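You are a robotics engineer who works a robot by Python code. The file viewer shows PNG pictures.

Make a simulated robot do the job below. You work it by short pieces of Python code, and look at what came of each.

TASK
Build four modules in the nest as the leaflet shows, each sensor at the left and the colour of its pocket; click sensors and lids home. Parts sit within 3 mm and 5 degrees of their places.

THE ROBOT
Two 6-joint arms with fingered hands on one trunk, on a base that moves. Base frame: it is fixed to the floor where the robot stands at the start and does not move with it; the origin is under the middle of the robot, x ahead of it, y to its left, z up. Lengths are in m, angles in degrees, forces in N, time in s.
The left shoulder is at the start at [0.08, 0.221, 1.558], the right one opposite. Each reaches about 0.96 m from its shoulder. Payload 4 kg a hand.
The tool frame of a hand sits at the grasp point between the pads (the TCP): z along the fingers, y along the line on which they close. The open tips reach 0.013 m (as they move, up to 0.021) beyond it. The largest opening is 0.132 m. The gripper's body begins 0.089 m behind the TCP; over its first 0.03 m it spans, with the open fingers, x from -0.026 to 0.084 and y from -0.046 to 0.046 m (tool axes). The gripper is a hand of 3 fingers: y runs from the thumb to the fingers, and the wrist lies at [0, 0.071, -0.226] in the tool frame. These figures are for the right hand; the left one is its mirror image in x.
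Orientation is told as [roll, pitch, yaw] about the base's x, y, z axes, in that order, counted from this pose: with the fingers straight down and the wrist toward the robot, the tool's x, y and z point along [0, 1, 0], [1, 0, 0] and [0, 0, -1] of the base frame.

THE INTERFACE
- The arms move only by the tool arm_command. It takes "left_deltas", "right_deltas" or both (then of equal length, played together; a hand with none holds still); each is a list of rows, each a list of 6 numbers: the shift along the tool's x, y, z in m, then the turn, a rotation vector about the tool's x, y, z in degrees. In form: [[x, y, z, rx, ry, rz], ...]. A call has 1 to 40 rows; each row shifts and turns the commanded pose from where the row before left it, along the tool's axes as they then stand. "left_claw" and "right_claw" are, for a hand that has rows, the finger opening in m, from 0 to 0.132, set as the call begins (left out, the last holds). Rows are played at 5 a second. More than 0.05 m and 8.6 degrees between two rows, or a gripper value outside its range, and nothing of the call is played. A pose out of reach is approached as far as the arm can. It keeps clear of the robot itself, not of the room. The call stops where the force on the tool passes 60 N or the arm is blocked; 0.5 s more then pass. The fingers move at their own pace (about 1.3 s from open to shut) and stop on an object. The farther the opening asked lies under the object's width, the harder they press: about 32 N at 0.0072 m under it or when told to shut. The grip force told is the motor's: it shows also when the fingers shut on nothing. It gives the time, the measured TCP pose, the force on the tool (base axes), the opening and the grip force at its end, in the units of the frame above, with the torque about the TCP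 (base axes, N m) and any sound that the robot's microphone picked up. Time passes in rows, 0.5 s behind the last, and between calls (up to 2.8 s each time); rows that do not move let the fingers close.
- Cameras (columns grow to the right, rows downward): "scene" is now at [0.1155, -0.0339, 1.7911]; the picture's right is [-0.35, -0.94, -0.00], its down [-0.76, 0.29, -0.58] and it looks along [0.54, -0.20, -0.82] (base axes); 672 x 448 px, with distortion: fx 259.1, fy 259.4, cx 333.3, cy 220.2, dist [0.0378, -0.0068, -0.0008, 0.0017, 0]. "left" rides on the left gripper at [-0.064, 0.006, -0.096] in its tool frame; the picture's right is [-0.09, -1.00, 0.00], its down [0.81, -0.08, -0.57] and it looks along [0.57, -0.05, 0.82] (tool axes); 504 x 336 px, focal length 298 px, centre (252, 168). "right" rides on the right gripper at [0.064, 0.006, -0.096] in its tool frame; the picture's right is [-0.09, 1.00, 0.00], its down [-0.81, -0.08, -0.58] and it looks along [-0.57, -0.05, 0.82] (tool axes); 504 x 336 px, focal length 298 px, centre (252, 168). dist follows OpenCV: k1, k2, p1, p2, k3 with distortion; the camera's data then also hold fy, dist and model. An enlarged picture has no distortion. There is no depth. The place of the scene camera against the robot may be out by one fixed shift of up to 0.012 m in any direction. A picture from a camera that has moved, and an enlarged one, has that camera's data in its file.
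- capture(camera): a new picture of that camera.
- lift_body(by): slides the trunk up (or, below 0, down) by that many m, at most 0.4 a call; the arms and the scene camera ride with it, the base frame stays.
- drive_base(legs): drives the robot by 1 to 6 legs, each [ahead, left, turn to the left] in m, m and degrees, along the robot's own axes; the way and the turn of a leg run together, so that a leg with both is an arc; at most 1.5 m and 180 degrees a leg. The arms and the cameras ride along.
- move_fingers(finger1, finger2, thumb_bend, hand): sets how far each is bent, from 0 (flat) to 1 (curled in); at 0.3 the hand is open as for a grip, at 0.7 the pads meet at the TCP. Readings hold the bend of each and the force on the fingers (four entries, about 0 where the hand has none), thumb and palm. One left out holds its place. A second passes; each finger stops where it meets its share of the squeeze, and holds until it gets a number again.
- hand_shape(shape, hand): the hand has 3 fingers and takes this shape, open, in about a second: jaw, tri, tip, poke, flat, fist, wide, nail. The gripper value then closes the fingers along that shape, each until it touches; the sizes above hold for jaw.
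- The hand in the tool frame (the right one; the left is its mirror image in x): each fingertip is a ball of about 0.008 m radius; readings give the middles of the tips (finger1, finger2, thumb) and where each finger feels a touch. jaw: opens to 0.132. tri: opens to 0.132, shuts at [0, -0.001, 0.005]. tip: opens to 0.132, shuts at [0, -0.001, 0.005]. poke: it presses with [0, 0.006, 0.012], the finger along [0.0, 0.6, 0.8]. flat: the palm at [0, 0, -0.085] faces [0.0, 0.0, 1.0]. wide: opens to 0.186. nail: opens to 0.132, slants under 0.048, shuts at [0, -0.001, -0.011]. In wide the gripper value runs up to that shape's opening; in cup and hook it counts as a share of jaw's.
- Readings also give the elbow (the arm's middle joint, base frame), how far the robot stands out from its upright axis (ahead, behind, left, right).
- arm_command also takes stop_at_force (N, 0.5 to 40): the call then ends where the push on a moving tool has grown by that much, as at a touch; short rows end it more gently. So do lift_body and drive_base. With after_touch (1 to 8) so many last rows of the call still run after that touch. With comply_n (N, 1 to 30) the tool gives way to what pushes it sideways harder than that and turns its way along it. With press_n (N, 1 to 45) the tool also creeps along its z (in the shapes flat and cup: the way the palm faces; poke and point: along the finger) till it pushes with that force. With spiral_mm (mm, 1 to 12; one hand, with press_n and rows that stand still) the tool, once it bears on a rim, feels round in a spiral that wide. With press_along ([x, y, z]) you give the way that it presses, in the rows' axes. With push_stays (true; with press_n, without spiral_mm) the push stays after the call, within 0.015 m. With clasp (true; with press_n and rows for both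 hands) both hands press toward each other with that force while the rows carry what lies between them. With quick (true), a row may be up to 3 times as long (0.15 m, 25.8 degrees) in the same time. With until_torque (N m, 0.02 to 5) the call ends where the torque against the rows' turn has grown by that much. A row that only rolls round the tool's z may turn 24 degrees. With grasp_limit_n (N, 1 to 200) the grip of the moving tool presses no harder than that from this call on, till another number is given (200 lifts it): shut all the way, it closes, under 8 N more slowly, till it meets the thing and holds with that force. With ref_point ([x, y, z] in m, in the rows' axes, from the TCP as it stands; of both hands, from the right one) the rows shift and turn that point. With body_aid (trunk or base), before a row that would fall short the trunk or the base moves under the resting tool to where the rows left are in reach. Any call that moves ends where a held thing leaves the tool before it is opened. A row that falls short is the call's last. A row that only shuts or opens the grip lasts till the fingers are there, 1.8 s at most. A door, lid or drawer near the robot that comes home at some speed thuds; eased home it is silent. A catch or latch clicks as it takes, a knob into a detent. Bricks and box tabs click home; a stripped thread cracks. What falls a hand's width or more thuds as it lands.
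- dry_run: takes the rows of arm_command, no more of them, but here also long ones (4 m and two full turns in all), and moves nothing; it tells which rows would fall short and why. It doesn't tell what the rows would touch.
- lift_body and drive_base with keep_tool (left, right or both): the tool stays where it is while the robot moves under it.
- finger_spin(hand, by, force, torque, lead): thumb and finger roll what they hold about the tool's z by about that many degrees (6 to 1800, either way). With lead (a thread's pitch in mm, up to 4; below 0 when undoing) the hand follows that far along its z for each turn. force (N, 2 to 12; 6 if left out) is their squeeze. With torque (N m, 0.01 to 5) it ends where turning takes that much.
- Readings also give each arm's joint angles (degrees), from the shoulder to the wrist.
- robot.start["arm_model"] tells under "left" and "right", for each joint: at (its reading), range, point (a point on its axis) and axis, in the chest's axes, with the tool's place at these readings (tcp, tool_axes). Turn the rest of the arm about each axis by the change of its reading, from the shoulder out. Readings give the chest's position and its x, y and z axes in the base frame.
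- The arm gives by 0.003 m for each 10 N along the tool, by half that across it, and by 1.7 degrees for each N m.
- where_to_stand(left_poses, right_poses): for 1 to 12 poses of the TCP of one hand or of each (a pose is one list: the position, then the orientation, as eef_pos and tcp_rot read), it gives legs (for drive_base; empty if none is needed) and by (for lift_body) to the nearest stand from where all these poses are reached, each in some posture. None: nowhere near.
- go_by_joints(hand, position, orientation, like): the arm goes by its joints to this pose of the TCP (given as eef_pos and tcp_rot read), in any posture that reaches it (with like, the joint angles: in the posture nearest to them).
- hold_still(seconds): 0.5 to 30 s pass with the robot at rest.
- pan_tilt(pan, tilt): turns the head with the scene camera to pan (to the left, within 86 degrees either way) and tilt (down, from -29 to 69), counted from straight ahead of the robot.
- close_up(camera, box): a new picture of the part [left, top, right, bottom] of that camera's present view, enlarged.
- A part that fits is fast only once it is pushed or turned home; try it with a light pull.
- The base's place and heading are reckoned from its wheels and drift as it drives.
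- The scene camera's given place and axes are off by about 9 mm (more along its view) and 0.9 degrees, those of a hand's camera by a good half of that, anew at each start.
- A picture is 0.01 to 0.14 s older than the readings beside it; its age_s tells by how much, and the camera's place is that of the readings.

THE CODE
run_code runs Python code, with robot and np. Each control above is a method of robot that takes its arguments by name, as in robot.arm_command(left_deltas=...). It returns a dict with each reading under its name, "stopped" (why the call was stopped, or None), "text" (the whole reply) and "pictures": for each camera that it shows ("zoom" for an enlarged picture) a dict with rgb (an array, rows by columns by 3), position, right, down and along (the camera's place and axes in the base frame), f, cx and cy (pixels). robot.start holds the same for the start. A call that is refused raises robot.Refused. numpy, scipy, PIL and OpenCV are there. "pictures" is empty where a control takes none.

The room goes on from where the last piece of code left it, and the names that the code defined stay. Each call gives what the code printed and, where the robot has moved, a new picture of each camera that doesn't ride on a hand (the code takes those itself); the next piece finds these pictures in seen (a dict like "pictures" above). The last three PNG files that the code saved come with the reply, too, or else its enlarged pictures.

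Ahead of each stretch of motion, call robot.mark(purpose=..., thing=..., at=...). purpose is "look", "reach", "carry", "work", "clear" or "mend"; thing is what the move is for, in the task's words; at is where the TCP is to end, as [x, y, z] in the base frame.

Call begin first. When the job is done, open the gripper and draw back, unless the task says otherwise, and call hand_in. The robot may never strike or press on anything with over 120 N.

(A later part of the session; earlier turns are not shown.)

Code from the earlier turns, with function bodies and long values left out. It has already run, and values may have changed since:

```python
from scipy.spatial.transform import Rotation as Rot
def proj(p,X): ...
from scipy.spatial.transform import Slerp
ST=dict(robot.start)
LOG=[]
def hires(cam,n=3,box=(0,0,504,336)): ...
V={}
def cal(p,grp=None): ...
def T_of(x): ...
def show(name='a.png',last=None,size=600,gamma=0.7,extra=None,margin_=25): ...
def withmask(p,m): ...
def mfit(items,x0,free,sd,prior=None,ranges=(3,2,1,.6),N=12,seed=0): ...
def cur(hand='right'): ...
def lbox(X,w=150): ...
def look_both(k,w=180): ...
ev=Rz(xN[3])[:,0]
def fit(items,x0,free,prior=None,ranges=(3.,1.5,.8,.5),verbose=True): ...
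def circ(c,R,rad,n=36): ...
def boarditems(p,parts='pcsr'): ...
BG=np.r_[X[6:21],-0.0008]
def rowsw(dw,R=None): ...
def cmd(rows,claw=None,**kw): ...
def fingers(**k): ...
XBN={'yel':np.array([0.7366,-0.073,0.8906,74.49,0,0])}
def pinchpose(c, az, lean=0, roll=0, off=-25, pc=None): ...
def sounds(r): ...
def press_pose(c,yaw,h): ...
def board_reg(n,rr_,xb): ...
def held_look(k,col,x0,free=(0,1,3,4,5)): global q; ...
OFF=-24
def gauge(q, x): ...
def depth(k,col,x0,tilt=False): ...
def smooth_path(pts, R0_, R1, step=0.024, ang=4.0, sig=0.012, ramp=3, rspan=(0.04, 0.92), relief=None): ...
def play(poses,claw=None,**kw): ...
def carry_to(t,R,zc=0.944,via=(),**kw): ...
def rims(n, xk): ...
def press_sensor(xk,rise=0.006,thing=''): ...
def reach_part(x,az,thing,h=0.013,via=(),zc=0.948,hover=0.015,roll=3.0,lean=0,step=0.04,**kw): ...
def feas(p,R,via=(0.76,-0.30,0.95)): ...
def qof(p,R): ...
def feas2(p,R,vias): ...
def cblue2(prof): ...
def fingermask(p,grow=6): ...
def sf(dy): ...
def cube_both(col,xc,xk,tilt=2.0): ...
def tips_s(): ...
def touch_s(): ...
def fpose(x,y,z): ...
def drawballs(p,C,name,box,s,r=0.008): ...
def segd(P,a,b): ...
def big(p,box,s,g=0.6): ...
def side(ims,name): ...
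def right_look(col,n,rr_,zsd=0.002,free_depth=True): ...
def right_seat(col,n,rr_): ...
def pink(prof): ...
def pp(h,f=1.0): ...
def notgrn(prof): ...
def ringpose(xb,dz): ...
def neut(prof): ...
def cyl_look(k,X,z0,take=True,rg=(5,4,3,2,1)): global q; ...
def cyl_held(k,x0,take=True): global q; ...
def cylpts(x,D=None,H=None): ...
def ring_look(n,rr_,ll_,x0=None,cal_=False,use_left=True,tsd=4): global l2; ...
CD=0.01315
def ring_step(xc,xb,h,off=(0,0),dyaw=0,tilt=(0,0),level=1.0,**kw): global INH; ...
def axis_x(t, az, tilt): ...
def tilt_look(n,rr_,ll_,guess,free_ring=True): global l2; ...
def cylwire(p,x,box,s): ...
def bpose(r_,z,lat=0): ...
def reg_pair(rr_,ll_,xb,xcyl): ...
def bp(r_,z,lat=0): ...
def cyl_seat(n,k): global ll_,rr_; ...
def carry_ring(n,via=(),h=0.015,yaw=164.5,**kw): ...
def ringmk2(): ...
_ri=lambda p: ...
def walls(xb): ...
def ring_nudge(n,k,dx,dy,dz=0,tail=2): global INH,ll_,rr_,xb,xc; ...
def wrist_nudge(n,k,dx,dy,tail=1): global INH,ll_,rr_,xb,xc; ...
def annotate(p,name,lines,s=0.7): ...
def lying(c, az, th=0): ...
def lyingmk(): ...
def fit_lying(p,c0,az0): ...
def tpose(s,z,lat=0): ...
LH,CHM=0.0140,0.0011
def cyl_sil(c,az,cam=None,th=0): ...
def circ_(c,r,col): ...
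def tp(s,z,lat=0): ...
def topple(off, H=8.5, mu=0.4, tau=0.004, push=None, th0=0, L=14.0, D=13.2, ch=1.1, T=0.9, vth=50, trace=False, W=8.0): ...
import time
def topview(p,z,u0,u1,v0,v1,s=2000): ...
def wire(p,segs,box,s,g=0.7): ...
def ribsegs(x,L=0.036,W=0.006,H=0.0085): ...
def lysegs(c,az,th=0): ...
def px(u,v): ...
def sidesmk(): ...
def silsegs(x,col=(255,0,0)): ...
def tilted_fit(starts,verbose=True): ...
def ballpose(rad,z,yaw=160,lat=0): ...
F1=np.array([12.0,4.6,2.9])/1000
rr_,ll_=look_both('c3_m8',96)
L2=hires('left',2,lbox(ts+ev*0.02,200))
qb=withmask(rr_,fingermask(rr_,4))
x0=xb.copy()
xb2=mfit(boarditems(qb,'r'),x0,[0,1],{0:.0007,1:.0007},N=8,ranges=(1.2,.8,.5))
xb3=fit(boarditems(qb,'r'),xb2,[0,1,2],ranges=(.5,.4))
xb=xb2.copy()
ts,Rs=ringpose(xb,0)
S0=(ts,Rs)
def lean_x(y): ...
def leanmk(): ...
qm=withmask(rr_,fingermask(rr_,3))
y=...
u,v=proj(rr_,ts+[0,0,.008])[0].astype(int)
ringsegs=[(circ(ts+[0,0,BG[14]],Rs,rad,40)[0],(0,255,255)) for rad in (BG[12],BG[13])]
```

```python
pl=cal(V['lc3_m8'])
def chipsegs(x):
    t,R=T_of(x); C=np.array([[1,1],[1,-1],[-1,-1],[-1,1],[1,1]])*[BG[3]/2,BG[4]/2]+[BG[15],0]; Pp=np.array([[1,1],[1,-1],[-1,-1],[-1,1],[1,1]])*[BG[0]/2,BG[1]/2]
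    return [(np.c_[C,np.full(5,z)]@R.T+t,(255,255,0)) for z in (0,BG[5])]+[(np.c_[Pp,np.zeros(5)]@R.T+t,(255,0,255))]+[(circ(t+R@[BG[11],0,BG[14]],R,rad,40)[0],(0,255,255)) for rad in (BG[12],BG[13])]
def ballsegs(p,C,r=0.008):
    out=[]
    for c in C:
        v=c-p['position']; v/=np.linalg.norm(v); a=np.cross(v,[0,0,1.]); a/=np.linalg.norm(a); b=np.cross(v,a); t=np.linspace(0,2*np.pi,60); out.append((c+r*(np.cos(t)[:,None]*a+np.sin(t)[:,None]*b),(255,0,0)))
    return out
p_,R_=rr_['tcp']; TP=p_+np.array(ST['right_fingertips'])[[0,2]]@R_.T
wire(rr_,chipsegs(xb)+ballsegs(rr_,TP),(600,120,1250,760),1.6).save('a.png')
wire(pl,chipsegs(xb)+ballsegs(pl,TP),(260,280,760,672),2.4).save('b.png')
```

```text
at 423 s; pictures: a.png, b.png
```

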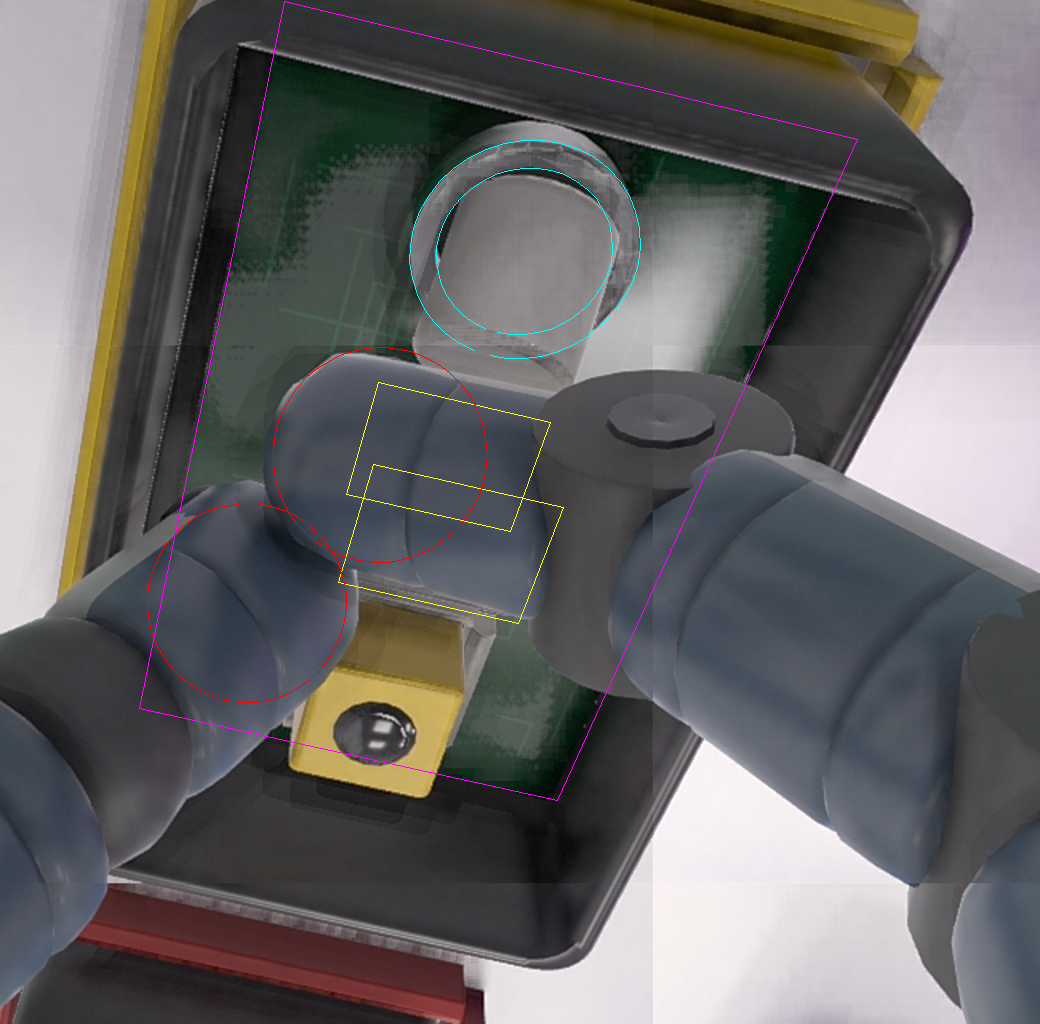

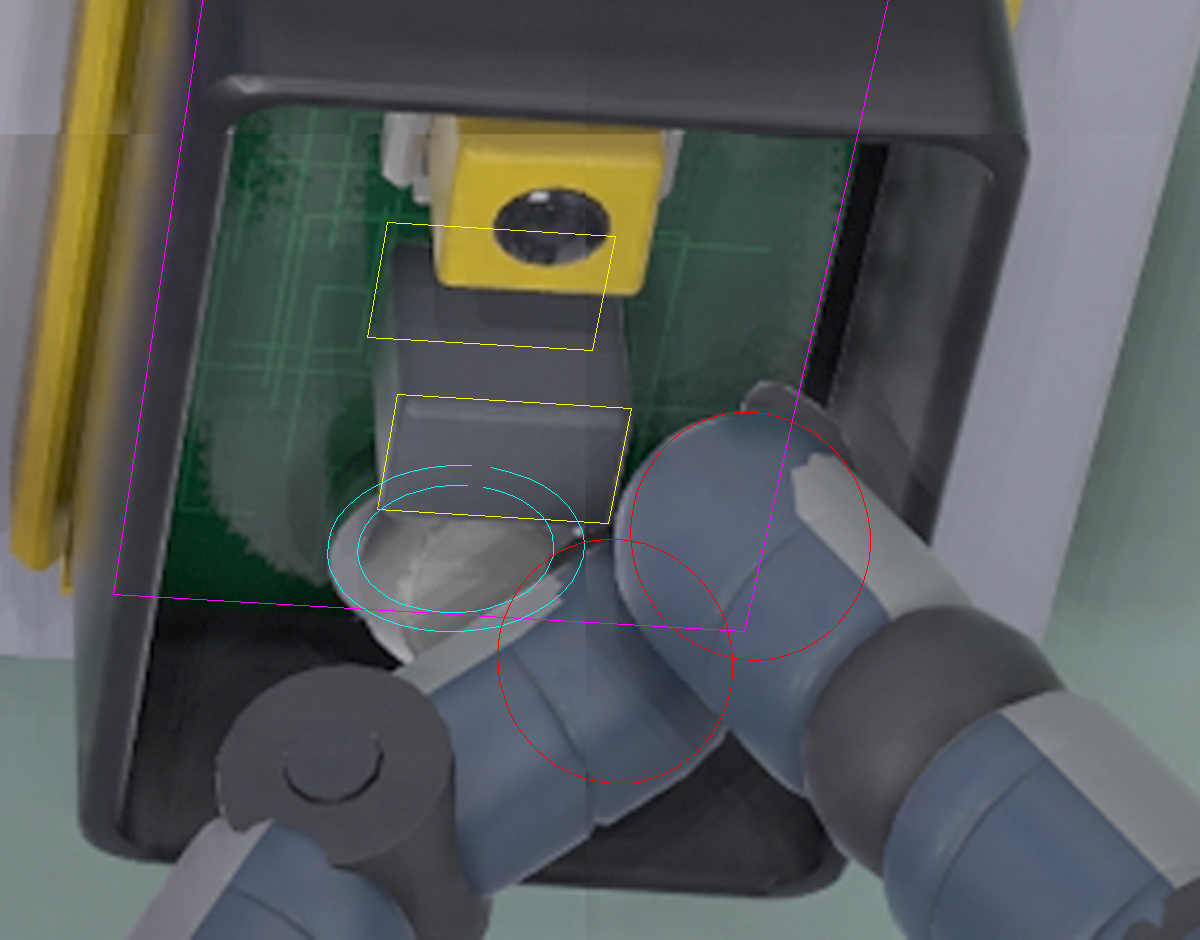

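```python
def ringsim(paths,mu,nail,mun=0.3,mup=1.0,T=1.2,Tend=0.25,Ri=7.0,x0=(1.8,8.95,43),dt=8e-5):
    # planar motion with 3-D contact; mm, N; x toward the lean. paths: (n,k,2) ball middle; nail: (n,2) half width, depth
    paths=np.array(paths,float); n=len(paths); mu=np.broadcast_to(np.array(mu,float),(n,))[:,None]; nail=np.broadcast_to(np.array(nail,float),(n,2)); mun=np.broadcast_to(np.array(mun,float),(n,))[:,None]
    m=6e-6; I=m*27.2; x=np.full(n,x0[0]); z=np.full(n,x0[1]); th=np.full(n,np.radians(x0[2])); vx=np.zeros(n); vz=np.zeros(n); w=np.zeros(n)
    a=np.linspace(0,np.pi,41); EX,EY=Ri*np.cos(a),Ri*np.sin(a); a2=np.linspace(0,np.pi,17)
    PS=np.r_[5.5*np.cos(a2),6.6*np.cos(a2)]; PY=np.r_[5.5*np.sin(a2),6.6*np.sin(a2)]; PD=np.r_[-7+0*a2,-5.9+0*a2]
    seg=np.r_[np.zeros((n,1)).T,np.cumsum(np.linalg.norm(np.diff(paths,axis=1),axis=2),1).T].T; N=int((T+Tend)/dt); tt=np.clip(np.arange(N+1)*dt/T,0,1)
    BX=np.array([np.interp(tt*seg[i,-1],seg[i],paths[i,:,0]) for i in range(n)]); BZ=np.array([np.interp(tt*seg[i,-1],seg[i],paths[i,:,1]) for i in range(n)]); out=[]; st={}
    def sdf(s,y,d):
        r=np.hypot(s,y)+1e-9; ad=np.abs(d); f=np.stack([r-6.6,ad-7,(r+ad-12.5)/2**.5]); j=f.argmax(0); nr=np.choose(j,[1,0,2**-.5]); nd=np.choose(j,[0,1,2**-.5])*np.sign(d); return f.max(0),nr*s/r,nd
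    for it in range(N):
        c,s_=np.cos(th)[:,None],np.sin(th)[:,None]; F=np.zeros((3,n)); F[1]=-0.04
        def con(key,rx,rz,nx,nz,pen,mu_,K,ux=0,uz=0):
            act=pen>0; px=vx[:,None]+w[:,None]*rz-ux; pz=vz[:,None]-w[:,None]*rx-uz; h=np.hypot(nx,nz)+1e-9; tx,tz=-nz/h,nx/h
            cnt=np.maximum(1,act.sum(1))[:,None]; fn=np.where(act,np.maximum(0,K*pen-0.004*(px*nx+pz*nz))/cnt,0); vt=px*tx+pz*tz
            e=st.get(key,0)*act+vt*dt*act; ft=np.clip((-K*e-0.004*vt)/cnt,-mu_*fn,mu_*fn); st[key]=np.clip(e,-mu_*fn*cnt/K,mu_*fn*cnt/K)
            fx=fn*nx+ft*tx; fz=fn*nz+ft*tz; F[0]+=fx.sum(1); F[1]+=fz.sum(1); F[2]+=(rz*fx-rx*fz).sum(1); return fx.sum(1),fz.sum(1)
        rx=EX-x[:,None]; rz=4.9-z[:,None]+0*rx; f,ns,nd=sdf(rx*c-rz*s_,EY,rx*s_+rz*c); con(0,rx,rz,-(ns*c+nd*s_),-(-ns*s_+nd*c),-f,mu,30)
        rx=PS*c+PD*s_; rz=-PS*s_+PD*c; X=x[:,None]+rx; Z=z[:,None]+rz; con(1,rx,rz,0*rx,1+0*rx,-Z,mu,30)
        r=np.hypot(X,PY); p1=r-Ri; p2=4.9-Z; sd=p1<p2; con(2,rx,rz,np.where(sd,-X/r,0),np.where(sd,0,1.),np.where(r<9.1,np.minimum(p1,p2),-1),mu,30)
        bx,bz=BX[:,it:it+1],BZ[:,it:it+1]; ux,uz=(BX[:,it+1:it+2]-bx)/dt,(BZ[:,it+1:it+2]-bz)/dt
        rx=bx-x[:,None]; rz=bz-z[:,None]; S_,D_=rx*c-rz*s_,rx*s_+rz*c; qs=np.clip(S_,-6,6); qd=np.minimum(D_,6.8); dd=np.hypot(S_-qs,D_-qd)+1e-9; ns,nd=(qs-S_)/dd,(qd-D_)/dd
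        f1=con(3,qs*c+qd*s_,-qs*s_+qd*c,ns*c+nd*s_,-ns*s_+nd*c,7.8-dd,mup,1.2,ux,uz)
        rx=bx+nail[:,:1]*np.linspace(-1,1,11)-x[:,None]; rz=bz-nail[:,1:]-z[:,None]+0*rx; f,ns,nd=sdf(rx*c-rz*s_,0*rx,rx*s_+rz*c); f2=con(4,rx,rz,-(ns*c+nd*s_),-(-ns*s_+nd*c),-f,mun,3,ux,uz)
        vx=vx+F[0]/m*dt; vz=vz+F[1]/m*dt; w=w+F[2]/I*dt; x=x+vx*dt; z=z+vz*dt; th=th+w*dt
        if it%100==0: out.append(np.c_[x,z,np.degrees(th),np.hypot(f1[0]+f2[0],f1[1]+f2[1]),bx,bz])
    return np.array(out)
PA={'first':[(4.1,28),(4.1,25.5),(2.2,25.2),(0,24.2),(-1.2,23.3),(-1.2,28)],
    'A':[(11,24.7),(7,24.7),(3,24.5),(1,23.5),(-1,22),(-1,28)],
    'B':[(10,25.5),(5,25.7),(1,25.3),(-2,24),(-3,22),(-3,28)],
    'C':[(11,24),(8,24),(5,23.6),(3,23),(1,21.8),(1,28)],
    'D':[(9.5,27),(7,24.5),(5,23.8),(3,23),(1,21.8),(1,28)]}
cases=[(k,mu,nl) for k in PA for mu in (0.15,0.3,0.5) for nl in ((5,8.5),(0.1,5))]
t0=time.time(); o=ringsim([PA[c[0]] for c in cases],[c[1] for c in cases],[c[2] for c in cases]); print(time.time()-t0)
for i,c in enumerate(cases): print(c,'end',o[-1,i,:3].round(1),'min tilt',o[:,i,2].min().round(0),'maxF',o[:,i,3].max().round(1))
```

```text
15.104633331298828
('first', 0.15, (5, 8.5)) end [ 0.3  7.  -0. ] min tilt -5.0 maxF 3.1
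('first', 0.15, (0.1, 5)) end [-0.2  7.   0. ] min tilt -6.0 maxF 1.4
('first', 0.3, (5, 8.5)) end [0.4 7.  0. ] min tilt -7.0 maxF 5.6
('first', 0.3, (0.1, 5)) end [ 0.4  7.  -0. ] min tilt -6.0 maxF 1.5
('first', 0.5, (5, 8.5)) end [ 1.8  9.  42.5] min tilt 23.0 maxF 7.1
('first', 0.5, (0.1, 5)) end [ 1.8  9.  40.1] min tilt 19.0 maxF 3.1
('A', 0.15, (5, 8.5)) end [ 1.7  9.  48.4] min tilt 9.0 maxF 11.5
('A', 0.15, (0.1, 5)) end [ 0.2  7.  -0. ] min tilt -9.0 maxF 1.7
('A', 0.3, (5, 8.5)) end [ 1.6  8.8 29.7] min tilt 10.0 maxF 11.5
('A', 0.3, (0.1, 5)) end [ 0.3  7.  -0. ] min tilt -4.0 maxF 2.0
('A', 0.5, (5, 8.5)) end [ 1.7  9.  46.8] min tilt 9.0 maxF 11.6
('A', 0.5, (0.1, 5)) end [ 1.6  8.8 29.5] min tilt 10.0 maxF 5.0
('B', 0.15, (5, 8.5)) end [-0.1  7.  -0. ] min tilt -3.0 maxF 2.0
('B', 0.15, (0.1, 5)) end [0.3 7.  0. ] min tilt -8.0 maxF 1.4
('B', 0.3, (5, 8.5)) end [0.3 7.  0. ] min tilt -4.0 maxF 6.4
('B', 0.3, (0.1, 5)) end [0.3 7.  0. ] min tilt -6.0 maxF 1.7
('B', 0.5, (5, 8.5)) end [ 0.1  7.  -0. ] min tilt -1.0 maxF 1.6
('B', 0.5, (0.1, 5)) end [-0.3  7.  -0. ] min tilt -6.0 maxF 1.7
('C', 0.15, (5, 8.5)) end [ 1.6  8.8 29.5] min tilt 9.0 maxF 11.8
('C', 0.15, (0.1, 5)) end [0.2 7.  0. ] min tilt -1.0 maxF 3.0
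('C', 0.3, (5, 8.5)) end [ 1.7  9.  46. ] min tilt 11.0 maxF 11.1
('C', 0.3, (0.1, 5)) end [0.4 7.  0. ] min tilt -6.0 maxF 1.9
('C', 0.5, (5, 8.5)) end [ 1.7  9.  48.6] min tilt 11.0 maxF 11.5
('C', 0.5, (0.1, 5)) end [ 1.7  9.  46. ] min tilt 19.0 maxF 5.4
('D', 0.15, (5, 8.5)) end [-0.4  7.  -0. ] min tilt -0.0 maxF 8.9
('D', 0.15, (0.1, 5)) end [-0.1  7.   0. ] min tilt -4.0 maxF 2.6
('D', 0.3, (5, 8.5)) end [-0.4  7.   0. ] min tilt -3.0 maxF 4.9
('D', 0.3, (0.1, 5)) end [ 0.4  7.  -0. ] min tilt -6.0 maxF 2.0
('D', 0.5, (5, 8.5)) end [ 1.7  9.  46.2] min tilt 19.0 maxF 10.0
('D', 0.5, (0.1, 5)) end [ 0.2  7.  -0. ] min tilt -5.0 maxF 2.2
at 423 s; pictures: none, as the robot has not moved
```

```python
PA={'B':[(10,25.5),(5,25.7),(1,25.3),(-2,24),(-3,22),(-3,28)],
    'E':[(10,24.8),(5,25.3),(1,25.4),(-2.5,24.8),(-4.5,22),(-4.5,28)],
    'F':[(10,24.8),(5,25),(1,24.8),(-2.5,23.6),(-3.5,22),(-3.5,28)],
    'G':[(10,25.5),(6,25.2),(2,24.6),(-1,23.5),(-2.5,22),(-2.5,28)]}
rs=np.random.RandomState(1); NS=30
var=[(rs.uniform(-1.2,1.2),rs.uniform(-1,1),rs.uniform(0.15,0.6),[(5,8.5),(4,8),(0.1,5),(5,9)][i%4],rs.uniform(0.25,0.8)) for i in range(NS)]
cases=[(k,v) for k in PA for v in var]
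t0=time.time(); o=ringsim([np.array(PA[k])+v[:2] for k,v in cases],[v[2] for k,v in cases],[v[3] for k,v in cases],[v[4] for k,v in cases],T=1.0,Tend=0.15); print(time.time()-t0)
for j,k in enumerate(PA):
    e=o[-1,j*NS:(j+1)*NS]; ok=(np.abs(e[:,2])<5)&(e[:,1]<7.6); print(k,ok.mean(),'maxF',o[:,j*NS:(j+1)*NS,3].max().round(1)); 
    for i in np.where(~ok)[0]: print('    ',np.round(var[i][:3],2),var[i][3],round(var[i][4],2),e[i,:3].round(1),o[:,j*NS+i,2].min().round(0))
```

```text
24.759923219680786
B 0.6666666666666666 maxF 13.1
     [0.72 0.94 0.29] (4, 8) 0.63 [ 1.7  8.8 30.6] 28.0
     [-0.95 -0.1   0.56] (5, 9) 0.41 [-2.4 11.8  1.5] -4.0
     [-0.51 -0.74  0.16] (5, 8.5) 0.62 [-4.8 11.9  0.2] -0.0
     [-0.95 -0.17  0.46] (5, 9) 0.48 [-2.5 11.8  1. ] -4.0
     [-1.08  0.07  0.45] (5, 8.5) 0.53 [ 1.7  9.  46.5] -3.0
     [-0.87  0.61  0.33] (0.1, 5) 0.34 [ 1.8  9.  43.8] 42.0
     [ 1.03 -0.3   0.49] (5, 9) 0.65 [-2.6 11.9  0.5] 0.0
     [-0.55  0.79  0.34] (4, 8) 0.78 [ 1.6  8.8 29.4] 29.0
     [-0.42  0.05  0.55] (4, 8) 0.45 [ 1.8  9.  39.5] 5.0
     [0.61 0.85 0.47] (4, 8) 0.32 [ 1.7  8.9 36.2] 36.0
E 0.3 maxF 14.0
     [-0.2   0.44  0.15] (5, 8.5) 0.42 [-5.2 11.9  0. ] -2.0
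     [-0.85 -0.82  0.23] (4, 8) 0.44 [-3.  11.8  4.6] -3.0
     [-0.71  0.76  0.16] (5, 9) 0.62 [ -8.7  11.7 -13.8] -14.0
     [-0.2   0.12  0.21] (5, 8.5) 0.36 [-4.6 11.9  0.2] -3.0
     [0.72 0.94 0.29] (4, 8) 0.63 [ 1.8  9.  44. ] 38.0
     [0.9  0.79 0.19] (0.1, 5) 0.27 [ 1.7  8.9 36.2] 36.0
     [-0.79  0.76  0.19] (5, 9) 0.48 [-6.3 11.9 -0.1] -7.0
     [-0.95 -0.1   0.56] (5, 9) 0.41 [-2.3 11.8  1.1] -9.0
     [-0.51 -0.74  0.16] (5, 8.5) 0.62 [-6.7 11.9 -1.2] -5.0
     [-0.69 -0.47  0.37] (4, 8) 0.28 [ 1.7  9.  47.2] -1.0
     [ 0.18 -0.71  0.42] (0.1, 5) 0.63 [ 1.7  9.  48.3] 1.0
     [-0.95 -0.17  0.46] (5, 9) 0.48 [-2.8 12.1 -1.9] -9.0
     [-1.08  0.07  0.45] (5, 8.5) 0.53 [ 1.6  9.1 52.8] -11.0
     [1.07 0.17 0.56] (4, 8) 0.33 [ 1.7  9.  46.3] 4.0
     [-0.87  0.61  0.33] (0.1, 5) 0.34 [ 1.8  9.  43.1] 42.0
     [ 1.03 -0.3   0.49] (5, 9) 0.65 [-3.3 12.2 -4.6] -7.0
     [0.92 0.25 0.49] (5, 8.5) 0.44 [ 1.7  9.  46.6] -3.0
     [-0.55  0.79  0.34] (4, 8) 0.78 [ 1.8  8.9 35.1] 31.0
     [-0.12  0.16  0.33] (5, 9) 0.38 [-2.  11.6  6.7] -7.0
     [-0.42  0.05  0.55] (4, 8) 0.45 [ 1.7  9.  47.3] -2.0
     [0.61 0.85 0.47] (4, 8) 0.32 [ 1.8  9.  44. ] 41.0
F 0.5 maxF 14.1
     [-0.85 -0.82  0.23] (4, 8) 0.44 [ 1.7  9.  46.1] -1.0
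     [1.1  0.07 0.46] (5, 8.5) 0.42 [ 1.7  9.  46. ] 1.0
     [-0.95 -0.1   0.56] (5, 9) 0.41 [-2.6 11.9  0.3] -5.0
     [-0.51 -0.74  0.16] (5, 8.5) 0.62 [-5.9 11.9 -0.4] -2.0
     [-0.69 -0.47  0.37] (4, 8) 0.28 [ 1.7  9.  47.5] 1.0
     [ 0.18 -0.71  0.42] (0.1, 5) 0.63 [ 1.7  9.  46.2] 3.0
     [-0.95 -0.17  0.46] (5, 9) 0.48 [-2.7 11.9 -0. ] -6.0
     [-1.08  0.07  0.45] (5, 8.5) 0.53 [ 1.7  9.1 52. ] -8.0
     [1.07 0.17 0.56] (4, 8) 0.33 [ 1.8  9.  42. ] 6.0
     [ 1.03 -0.3   0.49] (5, 9) 0.65 [-3.  12.  -2.1] -4.0
     [0.92 0.25 0.49] (5, 8.5) 0.44 [ 1.8  9.  39.7] 2.0
     [-0.12  0.16  0.33] (5, 9) 0.38 [-2.5 11.7  5.7] -3.0
     [0.97 0.15 0.15] (5, 8.5) 0.59 [ 1.3  9.5 45.8] 3.0
     [-0.42  0.05  0.55] (4, 8) 0.45 [ 1.7  9.  49.2] 1.0
     [0.61 0.85 0.47] (4, 8) 0.32 [ 1.7  9.  46. ] 4.0
G 0.7333333333333333 maxF 13.2
     [1.1  0.07 0.46] (5, 8.5) 0.42 [ 1.7  8.9 33.2] 8.0
     [-0.95 -0.1   0.56] (5, 9) 0.41 [-2.2 11.7  3.4] -0.0
     [-0.51 -0.74  0.16] (5, 8.5) 0.62 [-4.5 11.9  0. ] 0.0
     [-0.95 -0.17  0.46] (5, 9) 0.48 [-2.2 11.8  3.1] -1.0
     [-1.08  0.07  0.45] (5, 8.5) 0.53 [ 1.3  8.6 22.1] -5.0
     [ 1.03 -0.3   0.49] (5, 9) 0.65 [-2.2 11.7  3.5] 2.0
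     [0.92 0.25 0.49] (5, 8.5) 0.44 [ 1.8  9.  38.1] 7.0
     [-0.12  0.16  0.33] (5, 9) 0.38 [ 1.5  8.7 26.3] 8.0
at 423 s; pictures: none, as the robot has not moved
```

```python
def search(PA,NS=24,seed=1,ex=1.0,ez=0.8):
    rs=np.random.RandomState(seed); var=[(rs.uniform(-ex,ex),rs.uniform(-ez,ez),rs.uniform(0.2,0.6),[(5,8.5),(4,8),(0.1,5),(5,9)][i%4],rs.uniform(0.25,0.8)) for i in range(NS)]
    cases=[(k,v) for k in PA for v in var]
    o=ringsim([np.array(PA[k])+v[:2] for k,v in cases],[v[2] for k,v in cases],[v[3] for k,v in cases],[v[4] for k,v in cases],T=0.9,Tend=0.12)
    for j,k in enumerate(PA):
        e=o[-1,j*NS:(j+1)*NS]; ok=(np.abs(e[:,2])<5)&(e[:,1]<7.6); print(k,'ok',ok.mean().round(2),'on the rim',(e[:,1]>10.5).mean().round(2),'maxF',o[:,j*NS:(j+1)*NS,3].max().round(1),'fails',[(i%4,round(var[i][2],2)) for i in np.where(~ok)[0]])
    return o,var
PA={'H':[(9,26.5),(7.5,25),(4.5,24.6),(2,23.8),(0,22),(0,28)],
    'I':[(10,25.5),(6,25.2),(2,24.8),(0,24.2),(-1,21.5),(-1,28)],
    'J':[(10,25),(6,25),(1,25),(0,24),(1.5,21.5),(1.5,28)],
    'K':[(10,25),(6,25),(2,25),(1,24),(1,21),(1,28)],
    'L':[(8,27.5),(6,25.5),(3,24.8),(0.5,23.5),(-1.5,21.5),(-1.5,28)]}
o,var=search(PA)
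for i in (24,25,26,27):
    print(var[i-24]); print(o[:100:7,i].round(1).T)
```

```text
H ok 0.5 on the rim 0.04 maxF 12.3 fails [(np.int64(3), 0.24), (np.int64(0), 0.48), (np.int64(3), 0.56), (np.int64(0), 0.21), (np.int64(1), 0.4), (np.int64(2), 0.44), (np.int64(3), 0.48), (np.int64(0), 0.47), (np.int64(1), 0.56), (np.int64(3), 0.5), (np.int64(0), 0.5), (np.int64(3), 0.36)]
I ok 0.67 on the rim 0.17 maxF 13.5 fails [(np.int64(1), 0.27), (np.int64(0), 0.48), (np.int64(3), 0.56), (np.int64(0), 0.21), (np.int64(3), 0.48), (np.int64(3), 0.5), (np.int64(0), 0.5), (np.int64(3), 0.36)]
J ok 0.33 on the rim 0.04 maxF 13.2 fails [(np.int64(1), 0.27), (np.int64(1), 0.33), (np.int64(2), 0.23), (np.int64(0), 0.48), (np.int64(2), 0.31), (np.int64(3), 0.56), (np.int64(0), 0.21), (np.int64(1), 0.4), (np.int64(2), 0.44), (np.int64(3), 0.48), (np.int64(0), 0.47), (np.int64(1), 0.56), (np.int64(2), 0.36), (np.int64(3), 0.5), (np.int64(0), 0.5), (np.int64(3), 0.36)]
K ok 0.33 on the rim 0.08 maxF 13.5 fails [(np.int64(1), 0.27), (np.int64(1), 0.33), (np.int64(2), 0.23), (np.int64(0), 0.48), (np.int64(2), 0.31), (np.int64(3), 0.56), (np.int64(0), 0.21), (np.int64(1), 0.4), (np.int64(2), 0.44), (np.int64(3), 0.48), (np.int64(0), 0.47), (np.int64(1), 0.56), (np.int64(2), 0.36), (np.int64(3), 0.5), (np.int64(0), 0.5), (np.int64(3), 0.36)]
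L ok 0.75 on the rim 0.0 maxF 12.7 fails [(np.int64(0), 0.48), (np.int64(3), 0.56), (np.int64(2), 0.44), (np.int64(3), 0.48), (np.int64(1), 0.56), (np.int64(3), 0.5)]
(-0.165955990594852, 0.35251918950745287, 0.20004574992693797, (5, 8.5), 0.4162829149475119)
[[ 1.8  1.8  1.8  1.4  1.   0.5  0.3 -0.1  0.  -0.4 -0.4 -0.4 -0.4 -0.4 -0.4]
 [ 9.   9.   9.   9.2  9.5  9.9  9.9 10.3  7.4  7.   7.   7.   7.   7.   7. ]
 [43.  40.8 37.  31.7 26.9 21.7 14.4  9.6  3.9  0.  -0.  -0.3 -0.   0.  -0. ]
 [ 0.   0.   0.2  1.3  1.8  1.9  1.9  2.4  0.   0.   0.   0.8  0.   0.   0. ]
 [ 9.8  8.6  7.4  6.2  5.   3.8  2.6  1.4  0.2 -0.4 -0.9 -1.2 -1.2 -1.2 -1.2]
 [25.9 25.8 25.7 25.6 25.5 25.3 25.2 25.  24.7 23.8 22.7 22.2 23.4 24.6 25.8]]
(-0.7064882183657739, -0.6522582483699235, 0.27450408455106834, (4, 8), 0.4400583998736763)
[[ 1.8  1.8  1.6  1.2  0.9  0.5  0.1 -0.3 -0.6 -0.6 -0.5 -0.3 -0.6 -0.8 -0.9]
 [ 9.   9.   9.1  9.4  9.5  9.8 10.1 10.4 10.6 10.5 10.3 10.1 10.5 10.8 11. ]
 [43.  41.9 39.1 34.1 28.  22.9 18.3 14.6 11.5 12.1 13.3 14.6 11.8  9.7  8.5]
 [ 0.   0.   1.   1.6  2.   2.5  3.5  5.2  7.6  9.9 12.6 12.1  9.2  6.7  4.2]
 [ 9.3  8.1  6.9  5.7  4.5  3.2  2.   0.9 -0.3 -1.  -1.4 -1.7 -1.7 -1.7 -1.7]
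 [24.8 24.8 24.7 24.6 24.5 24.3 24.2 24.  23.7 22.8 21.7 21.2 22.4 23.6 24.8]]
(-0.20646505153866013, 0.06210677440537116, 0.3676778057613179, (0.1, 5), 0.6268707252182177)
[[ 1.8  1.8  1.8  1.8  1.7  1.7  1.3  1.4  1.2 -0.   0.2  0.2  0.2  0.2  0.2]
 [ 9.   9.   9.   9.   9.   9.   9.4  8.6  8.4  7.3  7.   7.   7.   7.   7. ]
 [43.  43.3 43.3 43.3 42.5 34.9 29.9 23.3 19.2  3.6 -0.1  0.  -0.   0.  -0. ]
 [ 0.   0.   0.   0.   0.1  0.2  0.6  0.   0.   0.   0.   0.   0.   0.   0. ]
 [ 9.8  8.6  7.4  6.2  5.   3.7  2.5  1.4  0.2 -0.5 -0.9 -1.2 -1.2 -1.2 -1.2]
 [25.6 25.5 25.4 25.3 25.2 25.1 24.9 24.7 24.4 23.5 22.4 21.9 23.1 24.3 25.5]]
(-0.5910955005369651, 0.6049878982255128, 0.21095503727917048, (5, 9), 0.6187571305981212)
[[ 1.8  1.8  1.6  1.2  0.7  0.5  0.1 -0.2 -0.3  0.2  0.2  0.  -0.2 -0.2 -0.2]
 [ 9.   9.   9.   9.4  9.7  9.7 10.1 10.4  7.2  7.   7.   7.   7.   7.   7. ]
 [43.  41.1 34.  29.5 24.4 17.1 12.3  7.7 -1.6  0.  -0.1 -0.5 -0.   0.  -0. ]
 [ 0.   0.1  0.8  1.4  2.1  1.7  2.3  3.2  0.   0.   0.3  1.4  0.   0.   0. ]
 [ 9.4  8.2  7.   5.8  4.6  3.4  2.2  1.  -0.2 -0.9 -1.3 -1.6 -1.6 -1.6 -1.6]
 [26.1 26.  25.9 25.8 25.7 25.6 25.5 25.3 24.9 24.1 22.9 22.5 23.7 24.9 26.1]]
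at 423 s; pictures: none, as the robot has not moved
```

```python
def bp(x,y,z,yaw=182): return pinchpose(ts+Rs@np.array([x,y,z])/1000,yaw,0,-6,off=0,pc=F1)
p0,R_=cur()
r=play([(p0+[0,0,0.004],R_),bp(10.5,-4,28.5),bp(8.3,-0.9,28.0),bp(8.3,-0.9,28.0)]); print(tips_s(),touch_s())
def relook(k):
    global rr_,ll_,xb,ts,Rs,S0,y
    rr_,ll_=look_both(k,96); qb=withmask(rr_,fingermask(rr_,4))
    x_=mfit(boarditems(qb,'r'),xb,[0,1],{0:.0009,1:.0009},N=10,ranges=(1.2,.8,.5)); print('ring moved',((x_[:3]-xb[:3])@Rs*1000).round(1)); xb=x_; XBN['yel'][:2]=xb[:2]; ts,Rs=ringpose(xb,0); S0=(ts,Rs); print('tips',tips_s().tolist())
    u,v=proj(rr_,ts+[0,0,.008])[0].astype(int); u2,v2=proj(ll_,ts+[0,0,.014])[0].astype(int)
    side([wire(rr_,[(circ(ts+[0,0,BG[14]],Rs,rad,40)[0],(0,255,255)) for rad in (BG[12],BG[13])],np.array([u-130,v-110,u+130,v+150]),2.5),big(ll_,np.array([u2-130,v2-110,u2+130,v2+150]),2.5,0.7)],'b.png')
relook('c3_m9')
y=mfit([(withmask(rr_,fingermask(rr_,3)),leanmk(),'any')],y,[0,1,3],{0:.0005,1:.0005,3:8},N=10,ranges=(1.2,.8,.5)); print(y[:3]*1000,y[3:])
```

```text
rows 4 ik ((np.float64(48.9), 6, 0), array([ -40.,  -15.,    0.,   98.,  -37.,  -52., -123.]))
t 424.3 stopped None | pos [0.7343, -0.0744, 0.9182] rot [-0.3, 5.9, -177.7] F [0.3, -0.1, -0.3] open 0.0015 grip 0.1 q [-40.3, -15.0, 0.0, 98.2, -37.5, -52.2, -122.3]
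  extra {"right joints allow a turn about the tool's z of": [110.0, -30.0]}
  tips [[0.0121, 0.0063, 0.0018], [-0.0118, 0.1016, -0.0116], [-0.0001, -0.0067, 0.0033]] ff [0.1, 0.0, 0.0, 0.0, 0.0, 0.1]
[[ 5.3  0.7 27.6]
 [20.8 -8.1 27.5]] []
  best 11
   n 17/48 med|e| 0.67px in1px 0.53 px/mm 7.3
   sd [0.19 0.2 ]
ring moved [ 0.8 -0.2  0. ]
tips [[4.4, 0.9, 27.6], [20.0, -7.9, 27.5]]
  best 32
   n 39/40 med|e| 0.34px in1px 0.82 px/mm 7.6
   sd [0.14 0.1  2.77]
[-1.093  -0.2456  8.9   ] [-10.2941  43.       0.    ]
at 424 s; pictures: scene, b.png
```

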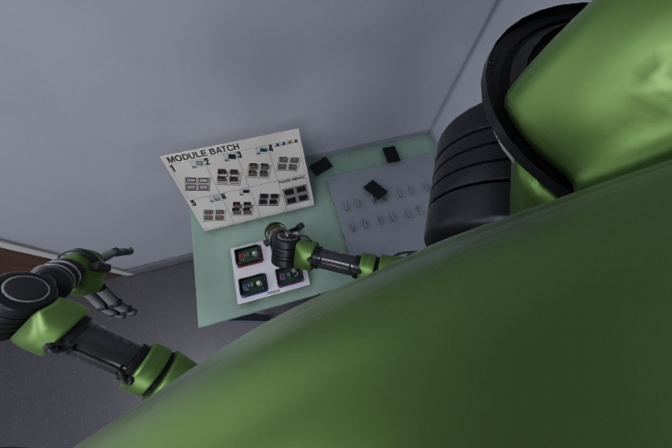

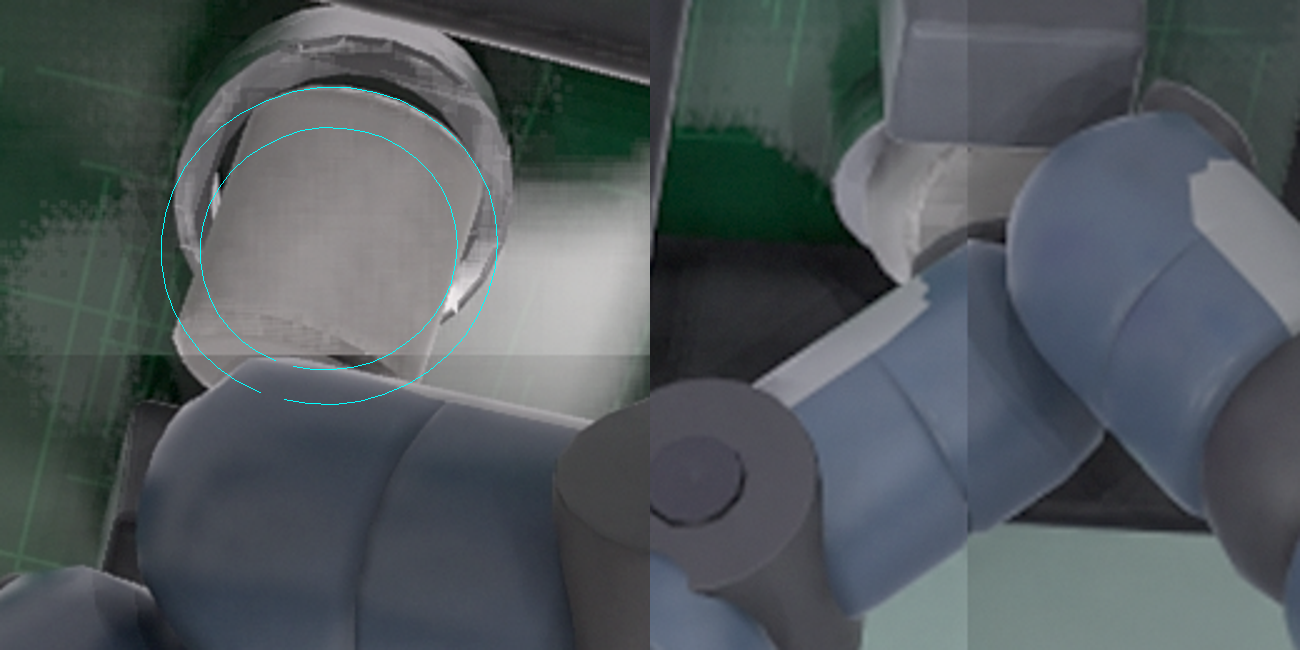

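```python
x_=xb.copy(); x_[:3]+=Rs@np.array([-0.0029,0.0001,0]); qb=withmask(rr_,fingermask(rr_,4))
xb=mfit(boarditems(qb,'r'),x_,[0,1],{0:.0004,1:.0004},N=10,ranges=(.8,.5)); XBN['yel'][:2]=xb[:2]; ts,Rs=ringpose(xb,0); S0=(ts,Rs); print('tips',tips_s().tolist())
p_,R_=rr_['tcp']; print('nominal ball',((p_+R_@F1-ts)@Rs*1000).round(1)); TP=p_+np.array(ST['right_fingertips'])[[0,2]]@R_.T
y=mfit([(withmask(rr_,fingermask(rr_,3)),leanmk(),'any')],np.r_[0.0018,-0.0003,0.0089,-11,43,0],[0,1,3],{0:.0005,1:.0005,3:8},N=10,ranges=(1.2,.8,.5)); print(y[:3]*1000,y[3:])
side([wire(rr_,chipsegs(xb)+ballsegs(rr_,TP)+[(s_,(0,255,0)) for s_,_ in ballsegs(rr_,[p_+R_@F1])],(700,180,1100,620),1.8),wire(ll_,chipsegs(xb)+ballsegs(ll_,TP),(300,230,740,670),1.8)],'a.png')
```

```text
best 20
   n 25/48 med|e| 0.45px in1px 0.76 px/mm 7.4
   sd [0.14 0.15]
tips [[7.4, 0.9, 27.6], [22.9, -7.9, 27.5]]
nominal ball [ 8.  -0.8 26.6]
  best 32
   n 40/40 med|e| 0.34px in1px 0.80 px/mm 7.6
   sd [0.14 0.1  2.8 ]
[ 1.841  -0.2794  8.9   ] [-10.3743  43.       0.    ]
at 424 s; pictures: a.png
```

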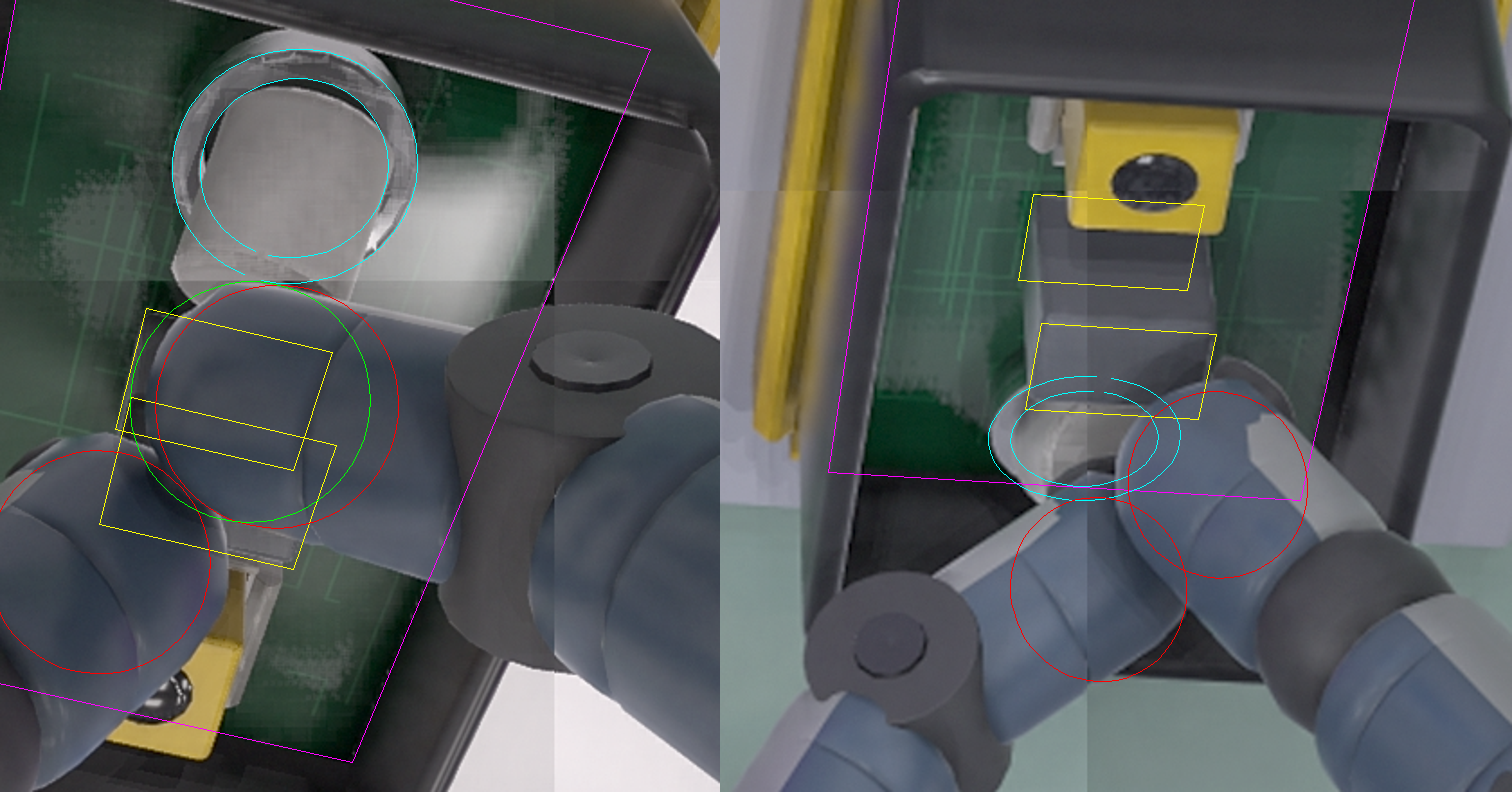

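```python
print(LOG[-1]['time_s'], LOG[-1]['right_eef_pos'], cur()[0], tips_s())
z_=robot.capture(camera='right')['pictures']['right']; print(z_['position'], V['rc3_m9']['position'])
```

```text
424.3 [0.7343, -0.0744, 0.9182] [ 0.7348 -0.0763  0.9189] [[ 7.4  0.9 27.6]
 [22.9 -7.9 27.5]]
[ 0.7214 -0.1411  1.0138] [ 0.7214 -0.1411  1.0138]
at 424 s; pictures: none, as the robot has not moved
```

```python
robot.mark(purpose='mend',thing='tilted white cylinder',at=[float(a) for a in bp(-1.5,0.6,21.7)[0]])
W=np.array([(7.8,-0.3,27.0),(6,-0.3,25.5),(3,0.0,24.8),(0.5,0.3,23.5),(-1.5,0.6,21.7)])
r=cmd(rowsw([Rs@d/1000 for d in np.diff(W,axis=0)]),stop_at_force=3.5); print(tips_s(),touch_s())
rr_,ll_=look_both('c3_m10',96)
u,v=proj(rr_,ts+[0,0,.008])[0].astype(int); u2,v2=proj(ll_,ts+[0,0,.014])[0].astype(int)
side([big(rr_,np.array([u-130,v-110,u+130,v+150]),2.5,0.7),big(ll_,np.array([u2-130,v2-110,u2+130,v2+150]),2.5,0.7)],'b.png')
```

```text
t 426.0 stopped stopped in row 4 (right hand): the force on the tool changed by as much as was asked; the commanded pose now lies on the row's line, as far along as the tool got | pos [0.7321, -0.0821, 0.9161] rot [-0.3, 6.0, -177.7] F [-0.8, -0.1, 2.5] open 0.001 grip 1.7 q [-39.7, -15.9, 0.0, 98.6, -37.6, -51.4, -122.4]
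  extra {'right_touch': [None, None, [-0.0008, -0.0047, 0.0127]], "right joints allow a turn about the tool's z of": [110.0, -30.0], 'stopped in row 4 (right hand)': "the force on the tool changed by as much as was asked; the commanded pose now lies on the row's line, as far along as the tool got"}
  tips [[0.0122, 0.0053, 0.004], [-0.0118, 0.1016, -0.0116], [-0.0001, -0.0067, 0.0033]] ff [0.1, 0.0, 0.0, 0.0, 3.3, 0.1]
[[ 2.1  0.6 23.4]
 [17.4 -7.1 25.4]] [None, None, array([17.8, -5.9, 15.8])]
at 426 s; pictures: scene, b.png
```

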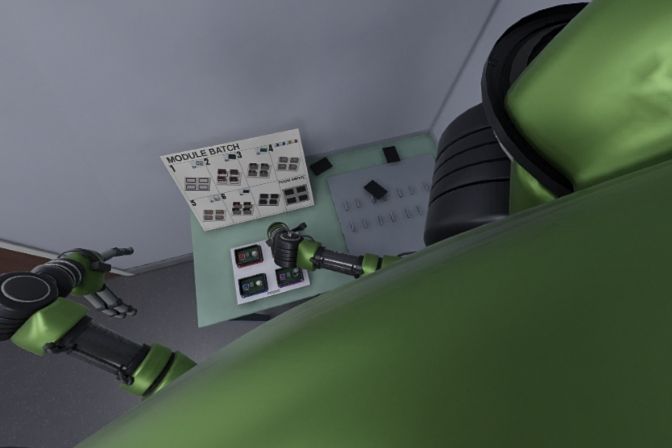

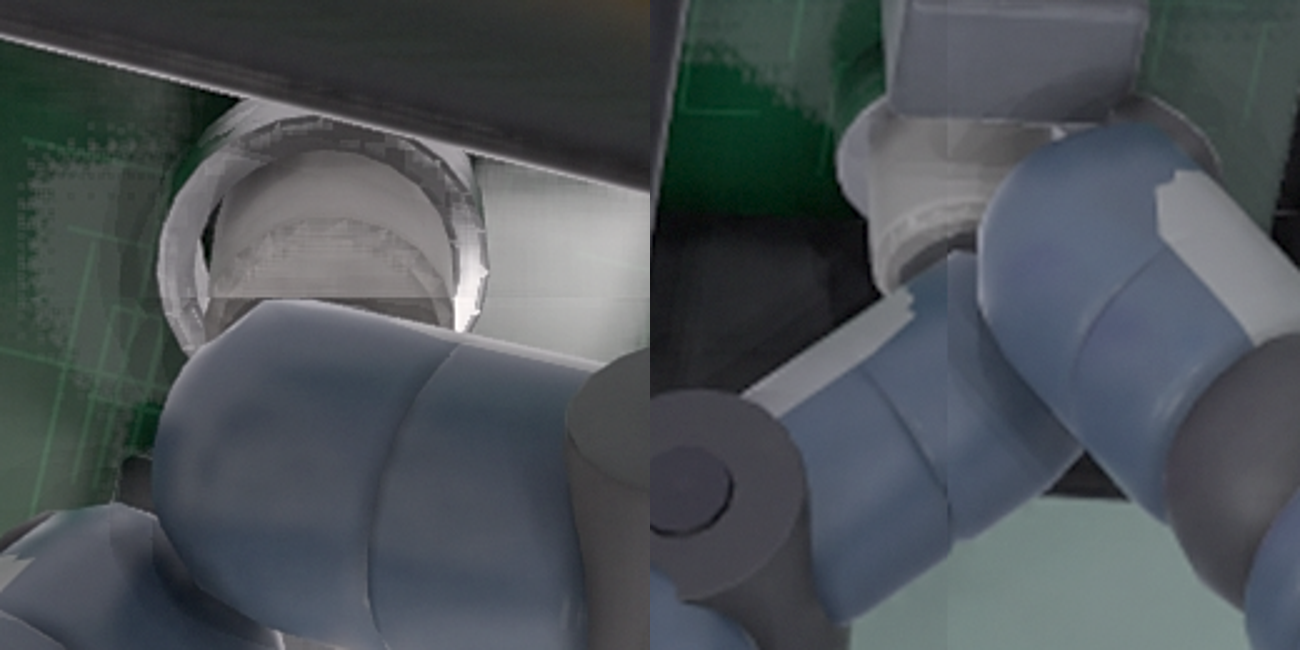

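```python
p0,R_=cur(); ph,Rh=pinchpose(ts+Rs@np.array([2,0,48])/1000,160-OFF,0,3,off=OFF)
robot.mark(purpose='clear',thing='white cylinder',at=[float(a) for a in ph])
Rm=Slerp([0,1],Rot.from_matrix([R_,Rh]))
r=play([(p0+[0,0,0.004],R_),(p0+[0,0,0.012],Rm(0.15).as_matrix()),(p0*0.4+ph*0.6+[0,0,0.003],Rm(0.45).as_matrix()),(p0*0.1+ph*0.9,Rm(0.75).as_matrix()),(ph,Rh)])
fingers(finger1=0.635,thumb_bend=0.645)
xb=cyl_seat('yel','c3_s'); XBN['yel'][:2]=xb[:2]; xrY=walls(xb); print(xrY)
```

```text
rows 5 ik ((np.float64(41.4), 5, 4), array([ -37.,  -10.,    0.,  100.,  -34.,  -74., -114.]))
t 427.4 stopped None | pos [0.7327, -0.0904, 0.9402] rot [1.3, -2.6, 160.1] F [0.4, -0.5, 0.0] open 0.0011 grip 0.1 q [-37.6, -10.4, 0.0, 100.0, -34.5, -73.8, -113.5]
  extra {"right joints allow a turn about the tool's z of": [70.0, -40.0]}
  tips [[0.0129, 0.0056, 0.0023], [-0.0118, 0.1016, -0.0116], [-0.0001, -0.0067, 0.0033]] ff [0.1, 0.0, 0.0, 0.0, 0.1, 0.0]
t 428.3 stopped None | pos [0.7327, -0.0904, 0.9404] rot [1.4, -2.6, 160.2] F [-0.1, 0.2, -0.6] open 0.0256 grip 0.1 q [-37.6, -10.4, 0.0, 100.0, -34.5, -73.8, -113.6]
  extra {'left_mean force': [-0.24, -0.19, 0.12], 'right_mean force': [-0.29, 0.07, -0.2]}
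  tips [[0.0114, 0.02, 0.0053], [-0.0118, 0.1016, -0.0116], [0.0001, -0.0185, 0.0041]] bend [0.63, 0.03, 0.64] ff [0.0, 0.0, 0.0, 0.1, 0.0, 0.0]
   n 28/28 med|e| 0.38px in1px 1.00 px/mm 5.4
   sd [0.15 0.16]
  best 13
   n 13/16 med|e| 0.14px in1px 1.00 px/mm 6.2
   sd [0.17 0.14]
  best 12
   n 15/48 med|e| 0.68px in1px 0.67 px/mm 6.0
   sd [0.17 0.28]
top against the ring [-0.56  0.53  0.  ]
  best 55
   n 76/104 med|e| 0.44px in1px 0.70 px/mm 5.9
   sd [0.1  0.15 0.24]
walls: right -13.6 front 23.7 back -25.8
[ 0.7355 -0.0718  0.9087 74.6788  0.      0.    ]
at 428 s; pictures: scene, b.png
```

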